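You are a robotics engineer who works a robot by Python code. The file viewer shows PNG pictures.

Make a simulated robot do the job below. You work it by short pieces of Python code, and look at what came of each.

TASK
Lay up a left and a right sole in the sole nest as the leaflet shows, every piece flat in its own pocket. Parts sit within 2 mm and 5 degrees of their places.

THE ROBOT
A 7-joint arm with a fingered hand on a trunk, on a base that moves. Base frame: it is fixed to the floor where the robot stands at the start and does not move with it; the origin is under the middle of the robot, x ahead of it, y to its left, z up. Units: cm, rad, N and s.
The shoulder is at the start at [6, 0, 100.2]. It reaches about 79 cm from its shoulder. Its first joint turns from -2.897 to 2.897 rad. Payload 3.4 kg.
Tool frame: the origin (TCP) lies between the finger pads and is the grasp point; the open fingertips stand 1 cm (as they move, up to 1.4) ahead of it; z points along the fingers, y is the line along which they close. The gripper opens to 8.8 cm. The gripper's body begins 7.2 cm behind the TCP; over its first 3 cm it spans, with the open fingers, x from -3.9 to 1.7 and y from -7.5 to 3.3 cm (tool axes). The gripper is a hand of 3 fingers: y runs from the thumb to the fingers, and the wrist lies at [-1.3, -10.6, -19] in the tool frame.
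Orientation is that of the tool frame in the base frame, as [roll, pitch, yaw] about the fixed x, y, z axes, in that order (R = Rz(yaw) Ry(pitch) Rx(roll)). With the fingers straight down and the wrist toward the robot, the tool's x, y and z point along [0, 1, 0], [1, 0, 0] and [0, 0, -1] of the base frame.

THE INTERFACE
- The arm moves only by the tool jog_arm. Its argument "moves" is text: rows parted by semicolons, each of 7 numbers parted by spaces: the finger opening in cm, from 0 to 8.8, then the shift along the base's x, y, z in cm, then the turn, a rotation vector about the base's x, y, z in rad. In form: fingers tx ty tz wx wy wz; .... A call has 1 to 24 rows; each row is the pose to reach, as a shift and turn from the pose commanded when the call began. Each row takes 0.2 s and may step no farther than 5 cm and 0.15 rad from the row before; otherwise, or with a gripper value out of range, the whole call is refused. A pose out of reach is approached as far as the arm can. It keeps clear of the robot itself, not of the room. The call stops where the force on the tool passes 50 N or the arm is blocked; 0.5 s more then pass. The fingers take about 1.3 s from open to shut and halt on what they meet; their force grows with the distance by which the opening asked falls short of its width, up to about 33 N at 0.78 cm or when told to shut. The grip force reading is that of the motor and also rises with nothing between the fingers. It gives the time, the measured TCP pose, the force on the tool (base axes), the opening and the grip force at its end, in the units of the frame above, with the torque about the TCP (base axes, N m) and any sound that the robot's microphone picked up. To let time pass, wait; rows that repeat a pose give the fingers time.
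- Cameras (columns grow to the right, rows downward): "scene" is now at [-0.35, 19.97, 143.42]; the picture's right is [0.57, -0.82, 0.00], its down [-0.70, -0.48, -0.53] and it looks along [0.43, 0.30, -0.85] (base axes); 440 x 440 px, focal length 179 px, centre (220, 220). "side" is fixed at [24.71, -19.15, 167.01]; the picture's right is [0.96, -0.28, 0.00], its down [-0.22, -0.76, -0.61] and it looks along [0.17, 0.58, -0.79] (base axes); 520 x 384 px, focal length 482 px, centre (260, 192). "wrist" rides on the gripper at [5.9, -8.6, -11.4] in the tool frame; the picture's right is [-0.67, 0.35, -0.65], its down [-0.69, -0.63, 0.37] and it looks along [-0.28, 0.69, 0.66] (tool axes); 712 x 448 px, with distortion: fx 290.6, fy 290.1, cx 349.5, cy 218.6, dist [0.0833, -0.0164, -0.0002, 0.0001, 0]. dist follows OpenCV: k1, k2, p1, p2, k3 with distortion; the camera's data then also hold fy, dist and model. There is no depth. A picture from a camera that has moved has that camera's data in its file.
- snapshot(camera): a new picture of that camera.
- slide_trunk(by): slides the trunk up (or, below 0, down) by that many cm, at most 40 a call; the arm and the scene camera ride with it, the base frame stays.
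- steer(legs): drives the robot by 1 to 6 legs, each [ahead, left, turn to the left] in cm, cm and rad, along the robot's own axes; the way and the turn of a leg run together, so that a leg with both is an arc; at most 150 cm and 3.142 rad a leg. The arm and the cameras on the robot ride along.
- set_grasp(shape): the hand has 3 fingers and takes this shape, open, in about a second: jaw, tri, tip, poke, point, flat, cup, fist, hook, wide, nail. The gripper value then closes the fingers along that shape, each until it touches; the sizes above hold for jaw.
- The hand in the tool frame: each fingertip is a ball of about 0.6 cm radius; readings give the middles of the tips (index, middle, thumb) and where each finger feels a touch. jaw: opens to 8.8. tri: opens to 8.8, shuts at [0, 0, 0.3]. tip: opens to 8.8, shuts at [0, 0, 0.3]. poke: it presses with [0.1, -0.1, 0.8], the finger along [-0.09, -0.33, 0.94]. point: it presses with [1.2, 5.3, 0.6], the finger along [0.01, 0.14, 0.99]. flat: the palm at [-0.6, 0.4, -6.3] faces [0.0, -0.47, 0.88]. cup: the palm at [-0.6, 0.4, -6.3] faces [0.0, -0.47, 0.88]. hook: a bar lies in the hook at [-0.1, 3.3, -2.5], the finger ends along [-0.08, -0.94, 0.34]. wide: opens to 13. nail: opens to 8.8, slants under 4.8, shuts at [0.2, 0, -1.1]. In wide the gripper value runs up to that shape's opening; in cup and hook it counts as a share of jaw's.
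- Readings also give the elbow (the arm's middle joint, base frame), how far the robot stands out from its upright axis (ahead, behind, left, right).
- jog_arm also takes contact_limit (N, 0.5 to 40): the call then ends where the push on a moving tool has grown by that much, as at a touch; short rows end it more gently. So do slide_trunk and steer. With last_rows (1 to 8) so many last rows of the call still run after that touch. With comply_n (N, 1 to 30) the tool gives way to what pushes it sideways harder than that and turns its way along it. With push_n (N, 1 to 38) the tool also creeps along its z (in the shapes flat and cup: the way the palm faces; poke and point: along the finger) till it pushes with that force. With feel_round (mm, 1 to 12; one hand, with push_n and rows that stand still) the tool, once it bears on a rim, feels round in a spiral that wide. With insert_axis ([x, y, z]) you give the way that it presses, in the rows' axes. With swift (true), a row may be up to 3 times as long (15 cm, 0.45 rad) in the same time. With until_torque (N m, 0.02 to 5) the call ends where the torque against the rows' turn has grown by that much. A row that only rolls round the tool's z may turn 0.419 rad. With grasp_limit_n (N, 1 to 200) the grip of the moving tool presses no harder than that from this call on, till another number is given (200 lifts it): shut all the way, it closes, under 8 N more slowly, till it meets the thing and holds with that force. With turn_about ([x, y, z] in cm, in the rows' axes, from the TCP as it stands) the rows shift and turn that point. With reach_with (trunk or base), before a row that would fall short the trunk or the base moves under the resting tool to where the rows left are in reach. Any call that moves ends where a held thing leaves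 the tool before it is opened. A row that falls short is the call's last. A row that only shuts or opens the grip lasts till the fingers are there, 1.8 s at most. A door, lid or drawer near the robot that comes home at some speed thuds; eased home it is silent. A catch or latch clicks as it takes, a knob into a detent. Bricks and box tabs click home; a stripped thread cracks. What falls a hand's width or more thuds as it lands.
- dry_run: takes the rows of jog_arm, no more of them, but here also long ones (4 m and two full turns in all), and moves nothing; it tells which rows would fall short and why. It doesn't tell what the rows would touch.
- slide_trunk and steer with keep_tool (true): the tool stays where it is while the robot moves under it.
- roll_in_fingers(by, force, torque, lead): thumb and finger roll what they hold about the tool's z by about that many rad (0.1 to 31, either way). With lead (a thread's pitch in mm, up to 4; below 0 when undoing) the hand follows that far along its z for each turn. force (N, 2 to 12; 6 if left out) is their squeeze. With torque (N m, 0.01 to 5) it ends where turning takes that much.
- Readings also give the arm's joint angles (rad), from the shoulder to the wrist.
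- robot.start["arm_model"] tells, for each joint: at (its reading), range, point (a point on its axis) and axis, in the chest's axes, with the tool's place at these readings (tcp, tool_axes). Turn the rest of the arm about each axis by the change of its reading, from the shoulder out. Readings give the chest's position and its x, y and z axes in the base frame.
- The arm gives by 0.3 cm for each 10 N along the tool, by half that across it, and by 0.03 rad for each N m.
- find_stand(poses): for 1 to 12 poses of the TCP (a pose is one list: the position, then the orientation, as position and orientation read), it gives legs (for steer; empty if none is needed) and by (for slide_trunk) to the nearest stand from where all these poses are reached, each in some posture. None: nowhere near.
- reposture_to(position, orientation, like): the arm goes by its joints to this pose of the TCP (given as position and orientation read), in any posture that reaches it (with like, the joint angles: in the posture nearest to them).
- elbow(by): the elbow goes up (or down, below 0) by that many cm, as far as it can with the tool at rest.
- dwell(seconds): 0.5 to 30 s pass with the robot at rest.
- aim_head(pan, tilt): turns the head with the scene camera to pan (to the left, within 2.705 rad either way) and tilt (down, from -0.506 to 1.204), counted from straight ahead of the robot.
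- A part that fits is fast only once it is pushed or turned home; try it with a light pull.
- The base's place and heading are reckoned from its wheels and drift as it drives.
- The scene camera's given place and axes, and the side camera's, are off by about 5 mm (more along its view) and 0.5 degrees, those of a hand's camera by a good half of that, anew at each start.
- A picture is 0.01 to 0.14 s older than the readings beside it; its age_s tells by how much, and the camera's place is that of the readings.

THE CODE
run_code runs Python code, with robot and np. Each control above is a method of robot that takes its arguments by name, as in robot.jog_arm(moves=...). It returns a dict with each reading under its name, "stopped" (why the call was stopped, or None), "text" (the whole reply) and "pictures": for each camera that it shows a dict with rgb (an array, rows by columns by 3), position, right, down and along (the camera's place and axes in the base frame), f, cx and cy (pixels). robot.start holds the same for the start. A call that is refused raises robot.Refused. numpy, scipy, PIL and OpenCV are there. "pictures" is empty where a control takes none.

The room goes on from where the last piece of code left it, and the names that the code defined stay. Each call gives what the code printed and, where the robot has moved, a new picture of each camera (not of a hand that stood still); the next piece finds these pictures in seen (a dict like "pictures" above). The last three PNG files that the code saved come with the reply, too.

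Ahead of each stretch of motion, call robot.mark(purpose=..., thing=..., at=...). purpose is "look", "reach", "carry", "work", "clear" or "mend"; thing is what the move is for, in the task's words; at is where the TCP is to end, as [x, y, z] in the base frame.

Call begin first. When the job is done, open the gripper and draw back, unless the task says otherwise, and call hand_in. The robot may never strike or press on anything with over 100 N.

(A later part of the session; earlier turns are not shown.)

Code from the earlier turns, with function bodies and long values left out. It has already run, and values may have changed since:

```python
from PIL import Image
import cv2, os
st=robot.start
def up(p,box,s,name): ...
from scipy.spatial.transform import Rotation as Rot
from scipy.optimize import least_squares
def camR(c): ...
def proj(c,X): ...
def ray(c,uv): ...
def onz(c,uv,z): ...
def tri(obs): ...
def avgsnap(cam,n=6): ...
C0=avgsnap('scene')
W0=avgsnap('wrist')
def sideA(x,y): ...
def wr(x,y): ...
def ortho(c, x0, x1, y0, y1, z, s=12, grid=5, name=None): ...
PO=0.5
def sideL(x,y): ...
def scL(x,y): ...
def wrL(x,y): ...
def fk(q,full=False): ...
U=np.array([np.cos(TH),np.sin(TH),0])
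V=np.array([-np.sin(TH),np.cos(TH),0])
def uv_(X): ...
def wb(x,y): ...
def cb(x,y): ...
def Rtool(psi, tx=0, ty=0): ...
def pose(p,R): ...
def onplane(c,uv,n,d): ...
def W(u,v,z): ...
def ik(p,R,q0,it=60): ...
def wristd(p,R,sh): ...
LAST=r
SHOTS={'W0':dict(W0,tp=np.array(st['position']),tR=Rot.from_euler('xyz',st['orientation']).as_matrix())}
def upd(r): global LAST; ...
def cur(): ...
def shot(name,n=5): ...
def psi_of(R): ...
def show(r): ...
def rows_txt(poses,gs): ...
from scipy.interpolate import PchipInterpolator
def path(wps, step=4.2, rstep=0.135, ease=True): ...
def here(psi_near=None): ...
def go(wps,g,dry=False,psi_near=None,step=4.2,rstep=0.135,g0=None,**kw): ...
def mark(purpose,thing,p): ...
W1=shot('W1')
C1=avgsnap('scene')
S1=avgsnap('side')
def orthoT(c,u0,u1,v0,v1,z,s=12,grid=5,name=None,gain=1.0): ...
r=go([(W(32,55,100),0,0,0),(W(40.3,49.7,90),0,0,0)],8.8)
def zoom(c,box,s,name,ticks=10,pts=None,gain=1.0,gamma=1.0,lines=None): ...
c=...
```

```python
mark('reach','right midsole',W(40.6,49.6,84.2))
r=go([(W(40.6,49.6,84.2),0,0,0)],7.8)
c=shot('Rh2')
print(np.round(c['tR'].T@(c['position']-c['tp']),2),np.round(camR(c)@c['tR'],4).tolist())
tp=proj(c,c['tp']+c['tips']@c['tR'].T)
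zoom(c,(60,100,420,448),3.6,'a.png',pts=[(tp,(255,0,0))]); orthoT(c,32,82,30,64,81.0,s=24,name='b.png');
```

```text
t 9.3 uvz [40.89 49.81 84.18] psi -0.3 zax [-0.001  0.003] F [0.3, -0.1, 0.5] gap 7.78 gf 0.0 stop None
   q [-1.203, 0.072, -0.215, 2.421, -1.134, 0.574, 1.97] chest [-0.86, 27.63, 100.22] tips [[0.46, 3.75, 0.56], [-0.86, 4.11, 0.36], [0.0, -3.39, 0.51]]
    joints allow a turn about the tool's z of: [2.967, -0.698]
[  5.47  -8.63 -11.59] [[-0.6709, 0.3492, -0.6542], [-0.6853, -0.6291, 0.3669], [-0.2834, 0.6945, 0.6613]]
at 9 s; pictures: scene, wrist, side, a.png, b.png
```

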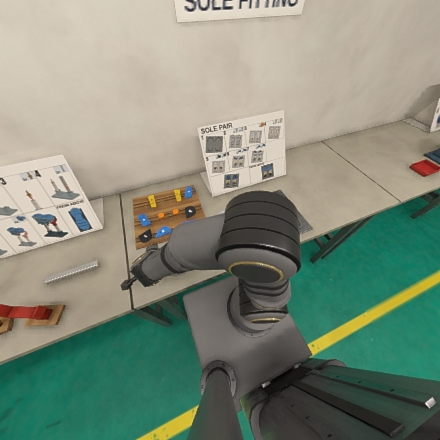

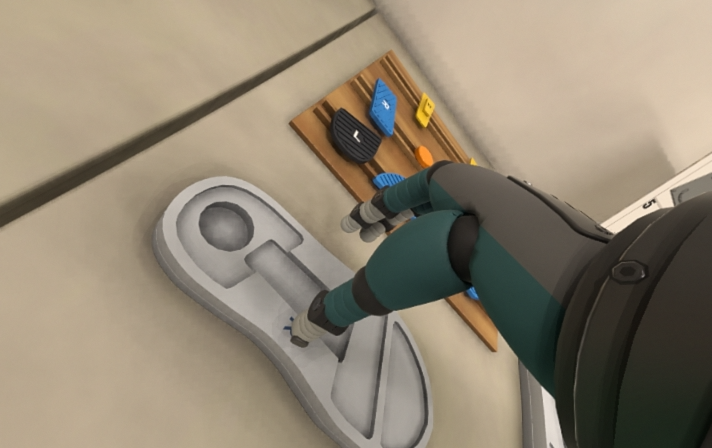

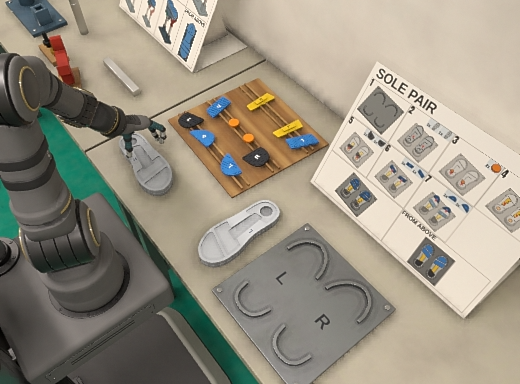

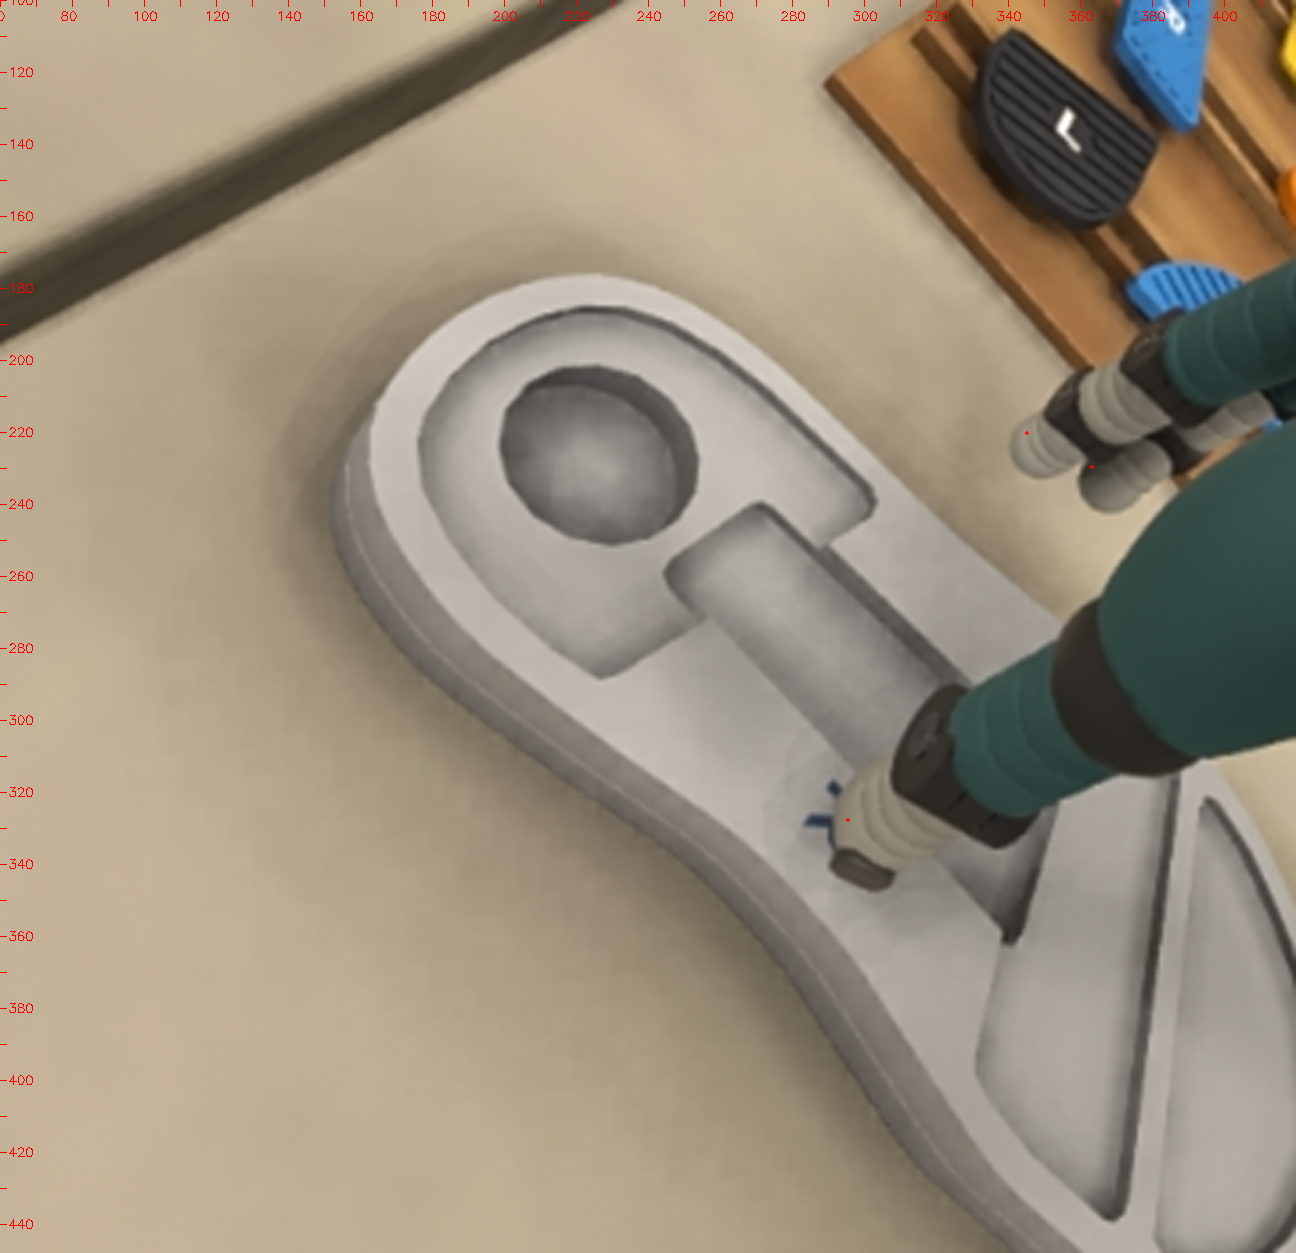

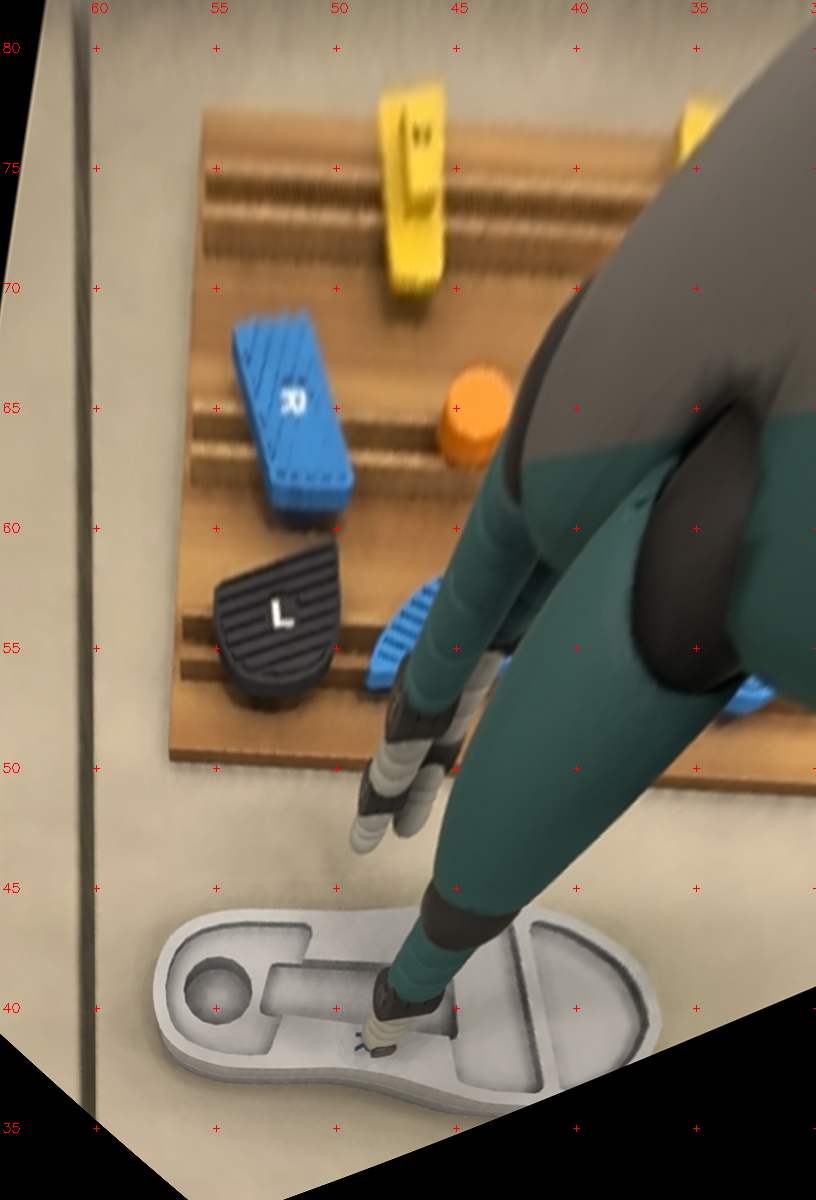

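```python
r=robot.snapshot(camera='wrist'); print({k:v for k,v in r.items() if k!='pictures'})
print(LAST['text'])
def z1(x,y): return np.array([120+x/5,195+y/5])
def z2(x,y): return np.array([60+x/3.6,100+y/3.6])
A=SHOTS['Rh'];B=SHOTS['Rh2']
for n,a,b in [('heelpocket in',z1(340,536),z2(602,680)),('hole c',z1(355,280),z2(599,455)),('shank c',z1(423,412),z2(663,573)),('ff corner',z1(920,1136),z2(1112,1222)),('junction',z1(474,462),z2(706,617)),('trayNL',np.array([250+50/7,70+600/7]),z2(825,84)),('L',np.array([250+462/7,70+662/7]),z2(1057,131))]:
    X,e=tri([(A,a),(B,b)]); print(n,np.round([X@U,X@V,X[2]],2),e)
for k in('Rh','Rh2'):
    c=SHOTS[k]; pc,Rc=fk(c['q']); ch=np.array(LAST['chest position']); Ac=np.array(LAST['chest axes']).T
    X=ch+Ac@pc; print(k,'fk',np.round([X@U,X@V,X[2]],2),'read',np.round([c['tp']@U,c['tp']@V,c['tp'][2]],2),'cam',np.round([c['position']@U,c['position']@V,c['position'][2]],2))
```

```text
{'stopped': None, 'text': 'taken', 'taken': ''}
time_s: 9.3
position: [19.23, 61.51, 84.18]
orientation: [-3.141, -0.003, 1.95]
force: [0.3, -0.1, 0.5]
ft_torque: [-0.01, 0.02, -0.01]
finger_gap: 7.78
grasp_force: 0.0
shape: jaw
fingertips: [[0.46, 3.75, 0.56], [-0.86, 4.11, 0.36], [0.0, -3.39, 0.51]]
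joint angles: [-1.203, 0.072, -0.215, 2.421, -1.134, 0.574, 1.97]
elbow: [5.51, 34.88, 126.27]
joints allow a turn about the tool's z of: [2.967, -0.698]
trunk travel left (down, up): [-47.5, 11.5]
robot x, y, heading: [-0.78, 27.47, 0.394]
stands out: [37.4, 27.8, 31.5, 27.2]
chest position: [-0.86, 27.63, 100.22]
chest axes: [[0.9222, 0.3866, 0.0007], [-0.3866, 0.9222, -0.0009], [-0.0009, 0.0005, 1.0]]
head pan, tilt: [-0.398, 0.951]
heelpocket in [37.17 53.34 83.48] [array([0.4, 1.8]), array([-0.7, -2.3])]
hole c [39.98 55.11 82.17] [array([1.4, 1.5]), array([-1.8, -2. ])]
shank c [38.97 53.5  82.77] [array([0.8, 1.7]), array([-1.1, -2.2])]
ff corner [35.96 43.27 82.85] [array([ 0., -0.]), array([-0.,  0.])]
junction [38.85 52.69 82.81] [array([0.5, 1.5]), array([-0.7, -1.9])]
trayNL [51.39 57.15 80.17] [array([1.2, 1.2]), array([-1.3, -1.4])]
L [54.71 52.81 81.75] [array([0.9, 1.2]), array([-1. , -1.5])]
Rh fk [40.32 49.54 90.12] read [40.38 49.47 90.06] cam [ 31.87  55.28 101.45]
Rh2 fk [40.63 49.82 84.34] read [40.89 49.81 84.18] cam [32.3  55.29 95.79]
at 9 s; pictures: none, as the robot has not moved
```

```python
SHOTS['S1']=S1; SHOTS['C1']=C1
orthoT(SHOTS['Rh'],34.5,45.5,36,59,81.5,s=56,grid=1,name='a.png',gain=1.15)
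orthoT(SHOTS['W0'],34.5,45.5,36,59,81.5,s=56,grid=1,name='b.png')
orthoT(S1,32,61,-15,13,80.8,s=40,grid=1,name='c.png',gain=1.3);
```

```text
at 9 s; pictures: a.png, b.png, c.png
```

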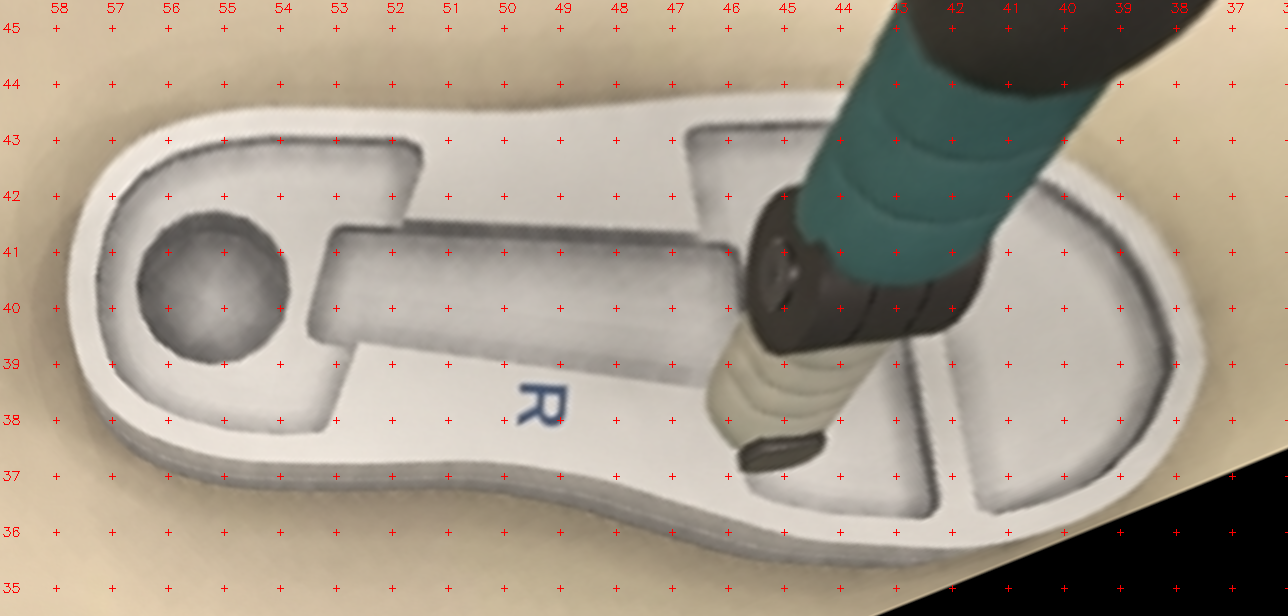

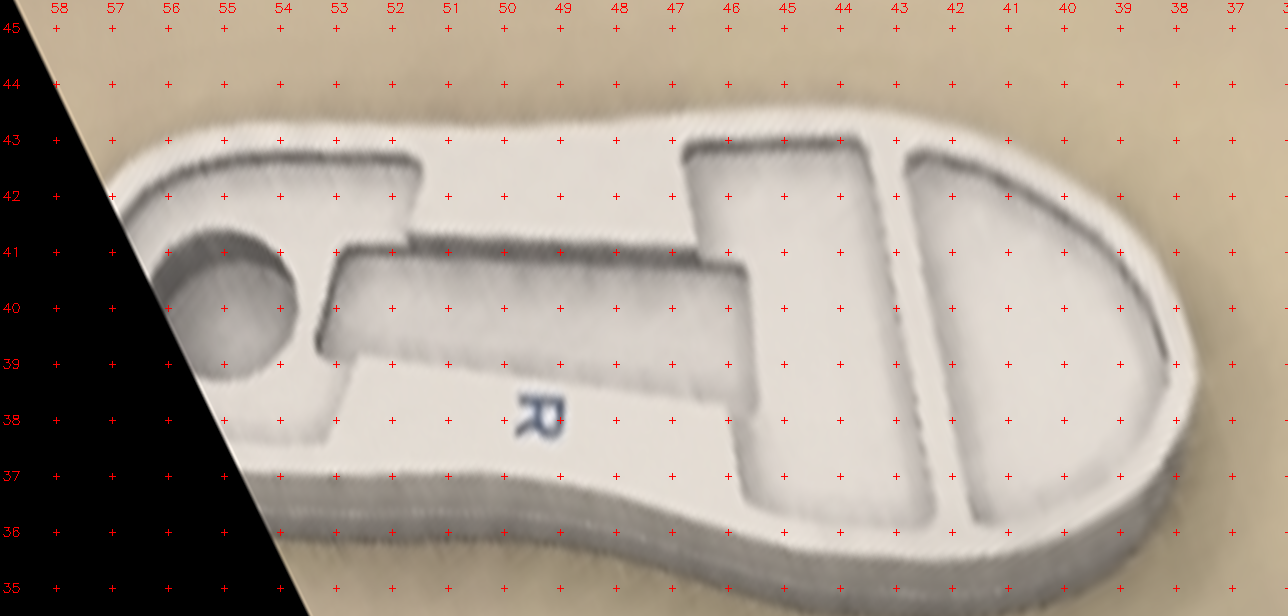

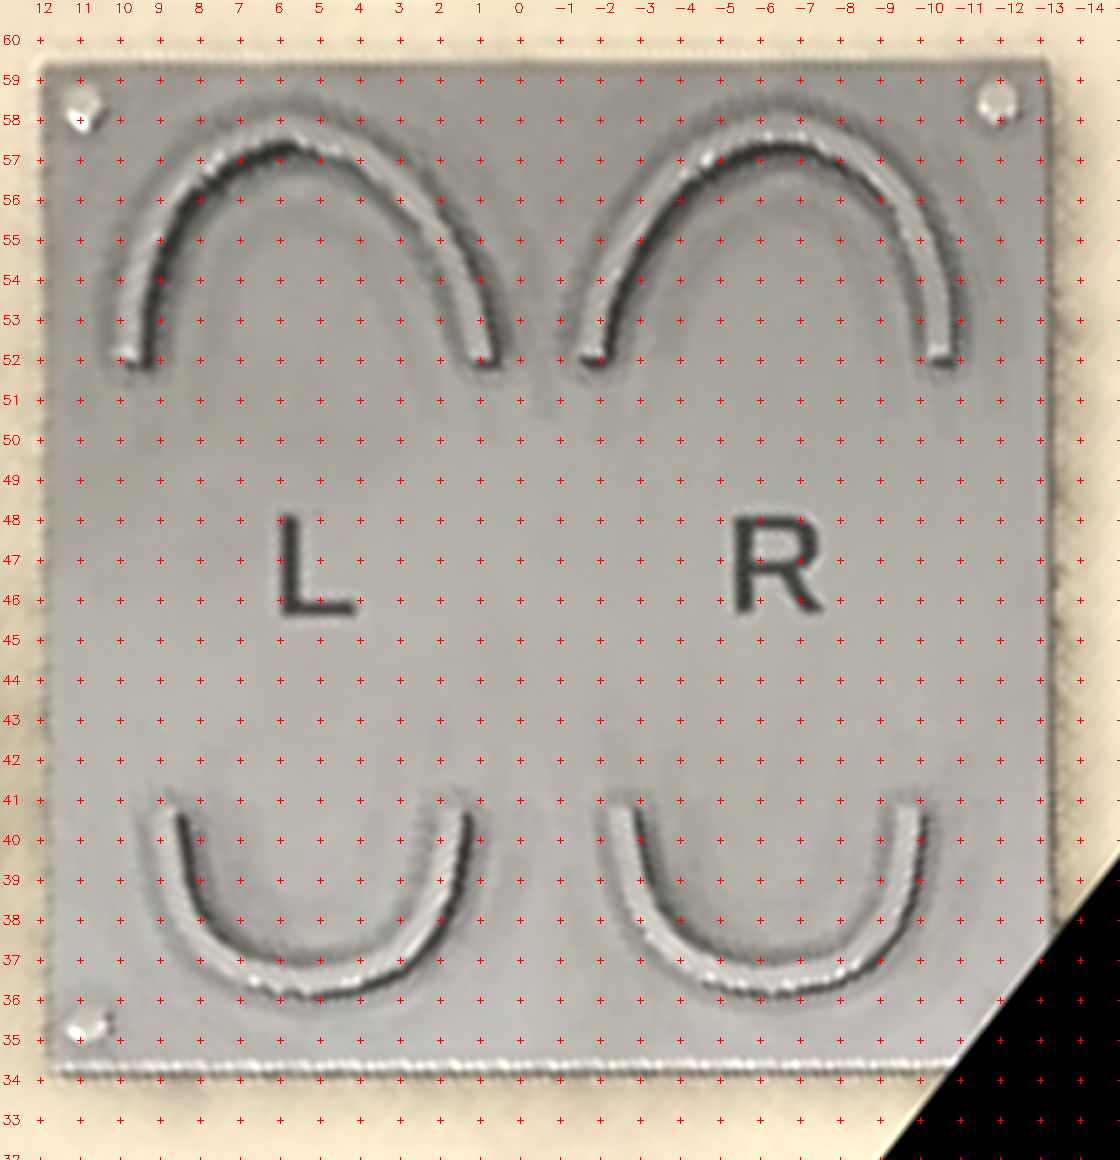

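```python
src=r'''
import numpy as np, cv2
from scipy.spatial.transform import Rotation as Rot
from scipy.interpolate import CubicSpline
from scipy.ndimage import gaussian_filter1d, map_coordinates
PAR={}; PRI={}; SIG={}; EXTRA=[]
def par(n,v,s):
    PAR[n]=np.atleast_1d(np.array(v,float)).copy(); PRI[n]=PAR[n].copy(); SIG[n]=np.broadcast_to(np.array(s,float),PAR[n].shape).copy()
def rv(v): return Rot.from_rotvec(v).as_matrix()
def Rz(a): c,s=np.cos(a),np.sin(a); return np.array([[c,-s,0],[s,c,0],[0,0,1.]])
def poseR(p): return rv([p[4],p[5],0])@Rz(p[3])      # pose = x,y,z,yaw,tilt_x,tilt_y
CAM={}; MOUNT={}
def toolpose(s):
    c=CAM[s]; d=PAR['cam_'+s]; p=c['p0']+d[:3]; R=rv(d[3:])@c['R0']
    if c.get('off'):
        o=PAR[c['off']]; p=Rz(o[2])@(p-[0,0,0])+[o[0],o[1],0]; R=Rz(o[2])@R
    return p,R
def campose(s):
    c=CAM[s]; p,R=toolpose(s)
    if c['wrist']:
        m=PAR['mount']; return p+R@(MOUNT['p']+m[:3]), R@rv(m[3:])@MOUNT['R']
    return p,R       # R: columns right, down, along
def prj(c,q):
    zz=np.maximum(q[...,2],1e-3); x=q[...,0]/zz; y=q[...,1]/zz
    if 'dist' in c:
        k1,k2,p1,p2,k3=c['dist']; r2=np.minimum(x*x+y*y,4); d=1+k1*r2+k2*r2*r2
        x,y=x*d+2*p1*x*y+p2*(r2+2*x*x), y*d+p1*(r2+2*y*y)+2*p2*x*y
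    return np.stack([c['f']*x+c['cx'],c.get('fy',c['f'])*y+c['cy']],-1)
def pw(s,X):
    p,R=campose(s); return prj(CAM[s],(np.asarray(X,float)-p)@R)
def unit(a): return a/np.maximum(np.linalg.norm(a,axis=-1,keepdims=True),1e-9)
def normals2(P,closed):
    T=(np.roll(P,-1,0)-np.roll(P,1,0)) if closed else np.gradient(P,axis=0)
    T=unit(T); return np.stack([T[:,1],-T[:,0]],1)
def splineM(P,closed,n):
    P=np.asarray(P,float); k=len(P)
    if closed:
        t=np.r_[0,np.cumsum(np.linalg.norm(np.diff(np.r_[P,P[:1]],axis=0),axis=1))]
        return CubicSpline(t,np.r_[np.eye(k),np.eye(k)[:1]],bc_type='periodic')(np.linspace(0,t[-1],n,endpoint=False))
    t=np.r_[0,np.cumsum(np.linalg.norm(np.diff(P,axis=0),axis=1))]
    return CubicSpline(t,np.eye(k),bc_type='natural')(np.linspace(0,t[-1],n))
SH={}
def shape(name,P,closed=False,ds=0.25,sig=0.15):
    # counter-clockwise curve; its control points may move along their normals
    P=np.asarray(P,float); L=np.linalg.norm(np.diff(np.r_[P,P[:1]] if closed else P,axis=0),axis=1).sum()
    SH[name]=dict(P=P,N=normals2(P,closed),M=splineM(P,closed,max(3,int(L/ds))),closed=closed); par('sh_'+name,np.zeros(len(P)),sig)
def curve(name):
    h=SH[name]; P=h['M']@(h['P']+h['N']*PAR['sh_'+name][:,None]); return P,normals2(P,h['closed'])
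CH={'lum':[.33,.34,.33],'dark':[-.33,-.34,-.33],'B':[0,0,1.],'-B':[0,0,-1.],'blue':[-.6,0,.6],'yellow':[0,.7,-.7],'orange':[.7,0,-.7],'sole':[-.5,0,1.]}
class Edge:
    # fn() -> points (N,3), outward normals (N,3) in the world (or in the tool frame if hand); ch: channel that is higher inside
    def __init__(s,name,fn,deps,ch,vis='all',thr=3.0,hand=False,sig=0.35,keep=None):
        s.name,s.fn,s.deps,s.ch,s.vis,s.thr,s.hand,s.sig,s.keep=name,fn,deps,ch,vis,thr,hand,sig,keep
    def world(s,shot):
        X,N=s.fn()
        if s.hand: p,R=toolpose(shot); return X@R.T+p,N@R.T
        return X,N
def measure(shot,e,rng):
    c=CAM[shot]; X,N=e.world(shot); p,R=campose(shot); q=(X-p)@R
    uv=prj(c,q); T=np.cross(N,np.cross(np.roll(X,-1,0)-np.roll(X,1,0),N))
    T[0]=X[1]-X[0]; T[-1]=X[-1]-X[-2]; T=unit(T)
    t=unit(prj(c,(X+0.02*T-p)@R)-uv); n=np.stack([t[:,1],-t[:,0]],1)
    n*=np.sign(np.sum(n*(prj(c,(X+0.02*N-p)@R)-uv),1))[:,None]
    H,W=c['rgb'].shape[:2]
    ok=(q[:,2]>1)&(np.hypot(q[:,0],q[:,1])<1.7*q[:,2])&(uv[:,0]>rng+2)&(uv[:,0]<W-rng-2)&(uv[:,1]>rng+2)&(uv[:,1]<H-rng-2)
    face=np.sum(N*unit(p-X),1)
    if e.vis=='front': ok&=face>0.08
    if e.vis=='back': ok&=face<0.0
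    if e.vis=='front2': ok&=face>0.3
    if e.keep is not None: ok&=e.keep(shot,X,uv)
    if c.get('mask') is not None:
        ii=np.clip(uv.astype(int),0,[W-1,H-1]); ok&=~c['mask'][ii[:,1],ii[:,0]]
    idx=np.nonzero(ok)[0]
    if len(idx)==0: return None
    key='ch_'+e.ch
    if key not in c: c[key]=np.asarray(c['rgb'],np.float32)@np.array(CH[e.ch],np.float32)
    o=np.arange(-rng-2,rng+2.01,0.25)
    S=uv[idx,None,None,:]+n[idx,None,None,:]*o[None,:,None,None]+t[idx,None,None,:]*np.array([-1.2,0,1.2])[None,None,:,None]-0.5
    S=S.astype(np.float32)
    pr=cv2.remap(c[key],S[...,0].reshape(len(idx),-1),S[...,1].reshape(len(idx),-1),cv2.INTER_CUBIC,borderMode=cv2.BORDER_REPLICATE).reshape(len(idx),-1,3).mean(2)
    g=-gaussian_filter1d(pr,2.0,axis=1,order=1)*4
    pk=np.zeros_like(g,bool); pk[:,1:-1]=(g[:,1:-1]>=g[:,:-2])&(g[:,1:-1]>g[:,2:])
    sc=np.where(pk&(np.abs(o)<=rng)[None],g*np.exp(-0.5*(o/(0.8*rng))**2),-1)
    k=np.clip(sc.argmax(1),1,len(o)-2); ar=np.arange(len(idx)); g0,g1,g2=g[ar,k-1],g[ar,k],g[ar,k+1]
    good=(sc[ar,k]>0)&(g1>e.thr)
    off=o[k]+0.25*np.clip(0.5*(g0-g2)/np.minimum(g0-2*g1+g2,-1e-6),-1,1)
    idx=idx[good]
    if len(idx)==0: return None
    dens=np.clip(np.linalg.norm(prj(c,(X+T*np.median(np.linalg.norm(np.diff(X,axis=0),axis=1))-p)@R)-uv,axis=1)[idx]/4,0.05,1)
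    return dict(shot=shot,e=e,idx=idx,n=n[idx],m=uv[idx]+n[idx]*off[good][:,None],w=np.sqrt(dens)*np.clip(g1[good]/(3*e.thr),0.4,1)/e.sig)
def cdeps(shot):
    c=CAM[shot]; return ['cam_'+shot]+(['mount'] if c['wrist'] else [])+([c['off']] if c.get('off') else [])
def resid(m):
    X,_=m['e'].world(m['shot']); return np.sum((pw(m['shot'],X[m['idx']])-m['m'])*m['n'],1)
def solve(pairs,free,rngs=(4,3,2,1.5),inner=2,extra=(),verbose=True):
    free=[f for f in dict.fromkeys(free)]; ofs={};k=0
    for f in free: ofs[f]=k; k+=len(PAR[f])
    for rng in rngs:
        M=[m for m in (measure(s,e,rng*CAM[s].get('rs',1)) for s,e in pairs) if m is not None]
        for it in range(inner):
            H=np.zeros((k,k)); b=np.zeros(k); cache={}; ccache={}
            for m in M:
                e=m['e']; s=m['shot']; c=CAM[s]
                if id(e) not in cache:
                    X0=e.fn()[0]; D={}
                    for f in e.deps:
                        if f in ofs:
                            d=[]
                            for j in range(len(PAR[f])):
                                PAR[f][j]+=1e-4; d.append((e.fn()[0]-X0)/1e-4); PAR[f][j]-=1e-4
                            D[f]=np.array(d)
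                    cache[id(e)]=(X0,D)
                def xf(s,hand):
                    p,R=campose(s)
                    if hand: tp,tR=toolpose(s); return tR.T@(p-tp),tR.T@R
                    return p,R
                if (s,e.hand) not in ccache:
                    D={}
                    for f in cdeps(s):
                        if f in ofs:
                            d=[]
                            for j in range(len(PAR[f])):
                                PAR[f][j]+=1e-5; d.append(xf(s,e.hand)); PAR[f][j]-=1e-5
                            D[f]=(np.array([a for a,_ in d]),np.array([a for _,a in d]))
                    ccache[(s,e.hand)]=(xf(s,e.hand),D)
                X0,D=cache[id(e)]; (p,R),DC=ccache[(s,e.hand)]; X=X0[m['idx']]; q=(X-p)@R; u0=prj(c,q)
                r=np.sum((u0-m['m'])*m['n'],1); m['r']=r
                G=np.stack([np.sum((prj(c,q+1e-4*np.eye(3)[j])-u0)*m['n'],1)/1e-4 for j in range(3)],1)
                cols=[];J=[]
                for f,d in D.items(): J.append(np.einsum('knj,nj->nk',d[:,m['idx']]@R,G)); cols+=list(range(ofs[f],ofs[f]+len(d)))
                for f,(pp,RR) in DC.items():
                    dq=(np.einsum('kni,kij->knj',X[None]-pp[:,None],RR)-q)/1e-5; J.append(np.einsum('knj,nj->nk',dq,G)); cols+=list(range(ofs[f],ofs[f]+len(pp)))
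                if not J: continue
                J=np.hstack(J); w=m['w']**2/(1+(r/max(0.5,rng*0.35))**2)
                H[np.ix_(cols,cols)]+=J.T@(J*w[:,None]); b[cols]-=J.T@(w*r)
            for f in free:
                sl=slice(ofs[f],ofs[f]+len(PAR[f])); H[sl,sl]+=np.diag(1/SIG[f]**2); b[sl]-=(PAR[f]-PRI[f])/SIG[f]**2
            for fn,deps in extra:
                r=np.atleast_1d(fn()); J=[];cols=[]
                for f in dict.fromkeys(deps):
                    if f in ofs:
                        for j in range(len(PAR[f])):
                            PAR[f][j]+=1e-5; J.append((fn()-r)/1e-5); PAR[f][j]-=1e-5; cols.append(ofs[f]+j)
                if J: J=np.array(J).reshape(len(cols),-1).T; H[np.ix_(cols,cols)]+=J.T@J; b[cols]-=J.T@r
            dx=np.linalg.solve(H,b)
            for f in free: PAR[f]+=dx[ofs[f]:ofs[f]+len(PAR[f])]
    C=np.linalg.inv(H); sd={f:np.sqrt(np.diag(C)[ofs[f]:ofs[f]+len(PAR[f])]) for f in free}
    for m in M: m['r']=resid(m)
    if verbose:
        for s in dict.fromkeys(m['shot'] for m in M):
            r=np.concatenate([m['r'] for m in M if m['shot']==s]); print('  ',s,'n',len(r),'mad %.2f rms %.2f'%(1.48*np.median(np.abs(r)),np.sqrt(np.mean(r*r))),'cam',np.round(PAR['cam_'+s][:3],2),np.round(np.degrees(PAR['cam_'+s][3:]),2))
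    return M,sd
'''
open('fit.py','w').write(src); exec(src)
np.set_printoptions(suppress=True,precision=3,linewidth=160)
B2T=np.stack([U,V,[0,0,1.]])   # base -> bench frame
Rm=Rot.from_matrix([c['tR'].T@camR(c).T for k,c in SHOTS.items() if 'tR' in c]).mean().as_matrix()
MOUNT.update(p=np.array([5.85,-8.58,-11.38]),R=Rm)
par('mount',np.zeros(6),[.3,.3,.3,.006,.006,.006]); par('odo',[0,0,0],[.6,.6,.01])
def handmask(s):
    c=CAM[s]; m=np.zeros((448,712),np.uint8)
    cv2.fillPoly(m,[np.array([(712,185),(640,205),(590,218),(560,198),(510,170),(445,155),(425,162),(420,190),(440,212),(405,226),(372,256),(358,285),(385,318),(425,320),(478,296),(500,338),(556,400),(560,448),(712,448)],np.int32)],1)
    if 'tips' in c:
        p,R=toolpose(s); t=pw(s,c['tips']@R.T+p)
        def cap(a,b,ra,rb):
            for k in np.linspace(0,1,30): cv2.circle(m,tuple(np.round(np.array(a)*(1-k)+np.array(b)*k).astype(int)),int(ra*(1-k)+rb*k),1,-1)
        cap(t[2],(410,268),19,42); cap(t[0],(440,185),14,27); cap(t[1],(445,205),14,22)
    return m>0
def addshot(s,c=None):
    c=dict(SHOTS[s] if c is None else c); CAM[s]=c; Rc=B2T@camR(c).T; pc=B2T@c['position']
    c['wrist']='dist' in c
    if c['wrist']:
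        R1=Rc@MOUNT['R'].T; p1=pc-R1@MOUNT['p']; R2=B2T@c['tR']; p2=B2T@c['tp']
        c['p0']=(p1+p2)/2; c['R0']=Rot.from_matrix([R1,R2]).mean().as_matrix(); par('cam_'+s,np.zeros(6),[.09,.09,.09,.002,.002,.002]); c['mask']=handmask(s)
    else:
        c['p0']=pc; c['R0']=Rc; par('cam_'+s,np.zeros(6),[.6,.6,.8,.01,.01,.01]); c['rs']=0.7
OPEN=np.array([[0.56,4.91,0.17],[-0.87,5.0,0.31],[0.09,-5.01,0.09]]); SHOTS['W0']['tips']=OPEN
SHOTS['C0']=C0
for s in SHOTS: addshot(s)
CAM['W0']['off']='odo'
# ---- midsole model (right; the left is its mirror image)
def sp(L): L=np.array(L,float); return np.stack([(L[:,0]-633)/56,(302-L[:,1])/56],1)
shape('out',sp([(67,290),(73,345),(95,395),(135,432),(190,454),(260,462),(340,463),(420,462),(500,463),(570,474),(640,494),(710,518),(780,537),(850,546),(920,548),(990,545),(1060,530),(1120,503),(1165,462),(1195,410),(1205,365),(1195,310),(1170,250),(1125,195),(1060,152),(1000,122),(930,100),(860,90),(790,90),(720,93),(650,101),(570,108),(490,111),(410,109),(330,106),(250,108),(185,121),(130,152),(92,197),(73,245)]),True)
shape('hp',sp([(405,140),(350,138),(300,137),(250,139),(200,149),(155,169),(120,200),(101,243),(96,290),(101,340),(120,380),(158,412),(205,427),(260,433),(312,433)]))
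shape('hf1',sp([(330,420),(353,352)]),ds=0.15); shape('hf2',sp([(407,210),(422,165)]),ds=0.15)
shape('s1',sp([(690,232),(415,220)])); shape('s2',sp([(366,344),(718,391)]))
shape('s3',sp([(329,238),(309,320)]),ds=0.15); shape('s4',sp([(757,385),(747,258)]),ds=0.15)
shape('f1',sp([(686,145),(698,222)]),ds=0.15); shape('f2',sp([(730,402),(743,475)]),ds=0.15)
shape('f3',sp([(756,491),(800,505),(855,514),(918,518)])); shape('f4',sp([(936,498),(868,142)])); shape('f5',sp([(850,119),(780,121),(702,126)]))
shape('t1',sp([(907,158),(973,492)])); shape('t2',sp([(995,514),(1050,501),(1105,476),(1150,428),(1175,362),(1160,300),(1120,240),(1060,190),(990,155),(930,134)]))
par('hole',[(213-633)/56-0.03,(302-287)/56+0.1,1.35],0.2); par('pd',[0.2],0.1); par('soleT',[1.6,0.0],[0.3,0.15]); par('ztab',[79.7],0.6)
def place(P,N,z,pose,mir):
    P=np.c_[P[:,0],P[:,1]*mir,np.broadcast_to(z,len(P))]; N=np.c_[N[:,0],N[:,1]*mir,np.zeros(len(N))]; R=poseR(pose)
    return P@R.T+pose[:3],N@R.T
ang=np.linspace(0,2*np.pi,36,endpoint=False); CIRC=np.c_[np.cos(ang),np.sin(ang)]
def sole_edges(pn,mir,hand=False,skip=(),bottom=True,keep=None):
    E=[]
    def mk(n,ch,zf,deps=(),thr=3.0,vis='all',sig=0.35):
        if n not in skip: E.append(Edge(pn+':'+n,lambda:place(*curve(n),zf(),PAR[pn],mir),[pn,'sh_'+n,*deps],ch,vis,thr,hand,sig,keep))
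    mk('out','B',lambda:0,thr=5,sig=0.25)
    for n in('hp','hf1','hf2','s1','s2','f1','f2','f3','f4','f5','t1','t2'): mk(n,'dark',lambda:0,sig=0.4)
    for n in('s3','s4'): mk(n,'dark',lambda:-PAR['pd'][0],['pd'],sig=0.4)
    if 'hole' not in skip: E.append(Edge(pn+':hole',lambda:place(PAR['hole'][:2]+CIRC*PAR['hole'][2],CIRC,-PAR['pd'][0],PAR[pn],mir),[pn,'hole','pd'],'dark','all',4,hand,0.3,keep))
    if bottom:
        def fb():
            P,N=curve('out'); return place(P-N*PAR['soleT'][1],N,-PAR['soleT'][0],PAR[pn],mir)
        E.append(Edge(pn+':bot',fb,[pn,'soleT'],'dark','front2',4,hand,0.6,keep))
    return E
par('R0',[40.1,47.7,81.5,-np.pi/2,0,0],[1,1,1,.05,1e-4,1e-4]); par('L0',[45.3,19.3,81.5,np.pi,0,0],[1,1,1,.1,1e-4,1e-4])
ER0=sole_edges('R0',1); EL0=sole_edges('L0',-1)
def overlay(s,E,box,sc,name,M=None,gain=1.0,gamma=1.0):
    lines=[]
    for e in E:
        X,N=e.world(s); p,_=campose(s); face=np.sum(N*unit(p-X),1); uv=pw(s,X)
        ok={'all':face>-9,'front':face>0.08,'front2':face>0.3,'back':face<0}[e.vis]
        lines.append((uv[ok],(255,0,0)))
    pts=[(m['m'],(0,200,0)) for m in (M or []) if m['shot']==s]
    x0,y0,x1,y1=box
    a=np.clip(np.asarray(CAM[s]['rgb'],np.float32)[y0:y1,x0:x1]*gain,0,255); a=255*(a/255)**gamma
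    im=np.clip(cv2.resize(a,None,fx=sc,fy=sc,interpolation=cv2.INTER_CUBIC),0,255).astype(np.uint8).copy()
    for P,col in pts+lines:
        for p in P:
            if np.abs(p).max()<3000: cv2.circle(im,(int((p[0]-x0)*sc*16-8),int((p[1]-y0)*sc*16-8)),18,col,-1,cv2.LINE_AA,4)
    if name: Image.fromarray(im).save(name)
    return im
overlay('Rh',ER0+EL0,(120,190,560,448),3,'a.png'); overlay('S1',ER0+EL0,(105,120,300,280),6,'b.png'); overlay('W0',ER0+EL0,(0,30,360,260),3.5,'c.png');
```

```text
at 9 s; pictures: a.png, b.png, c.png
```

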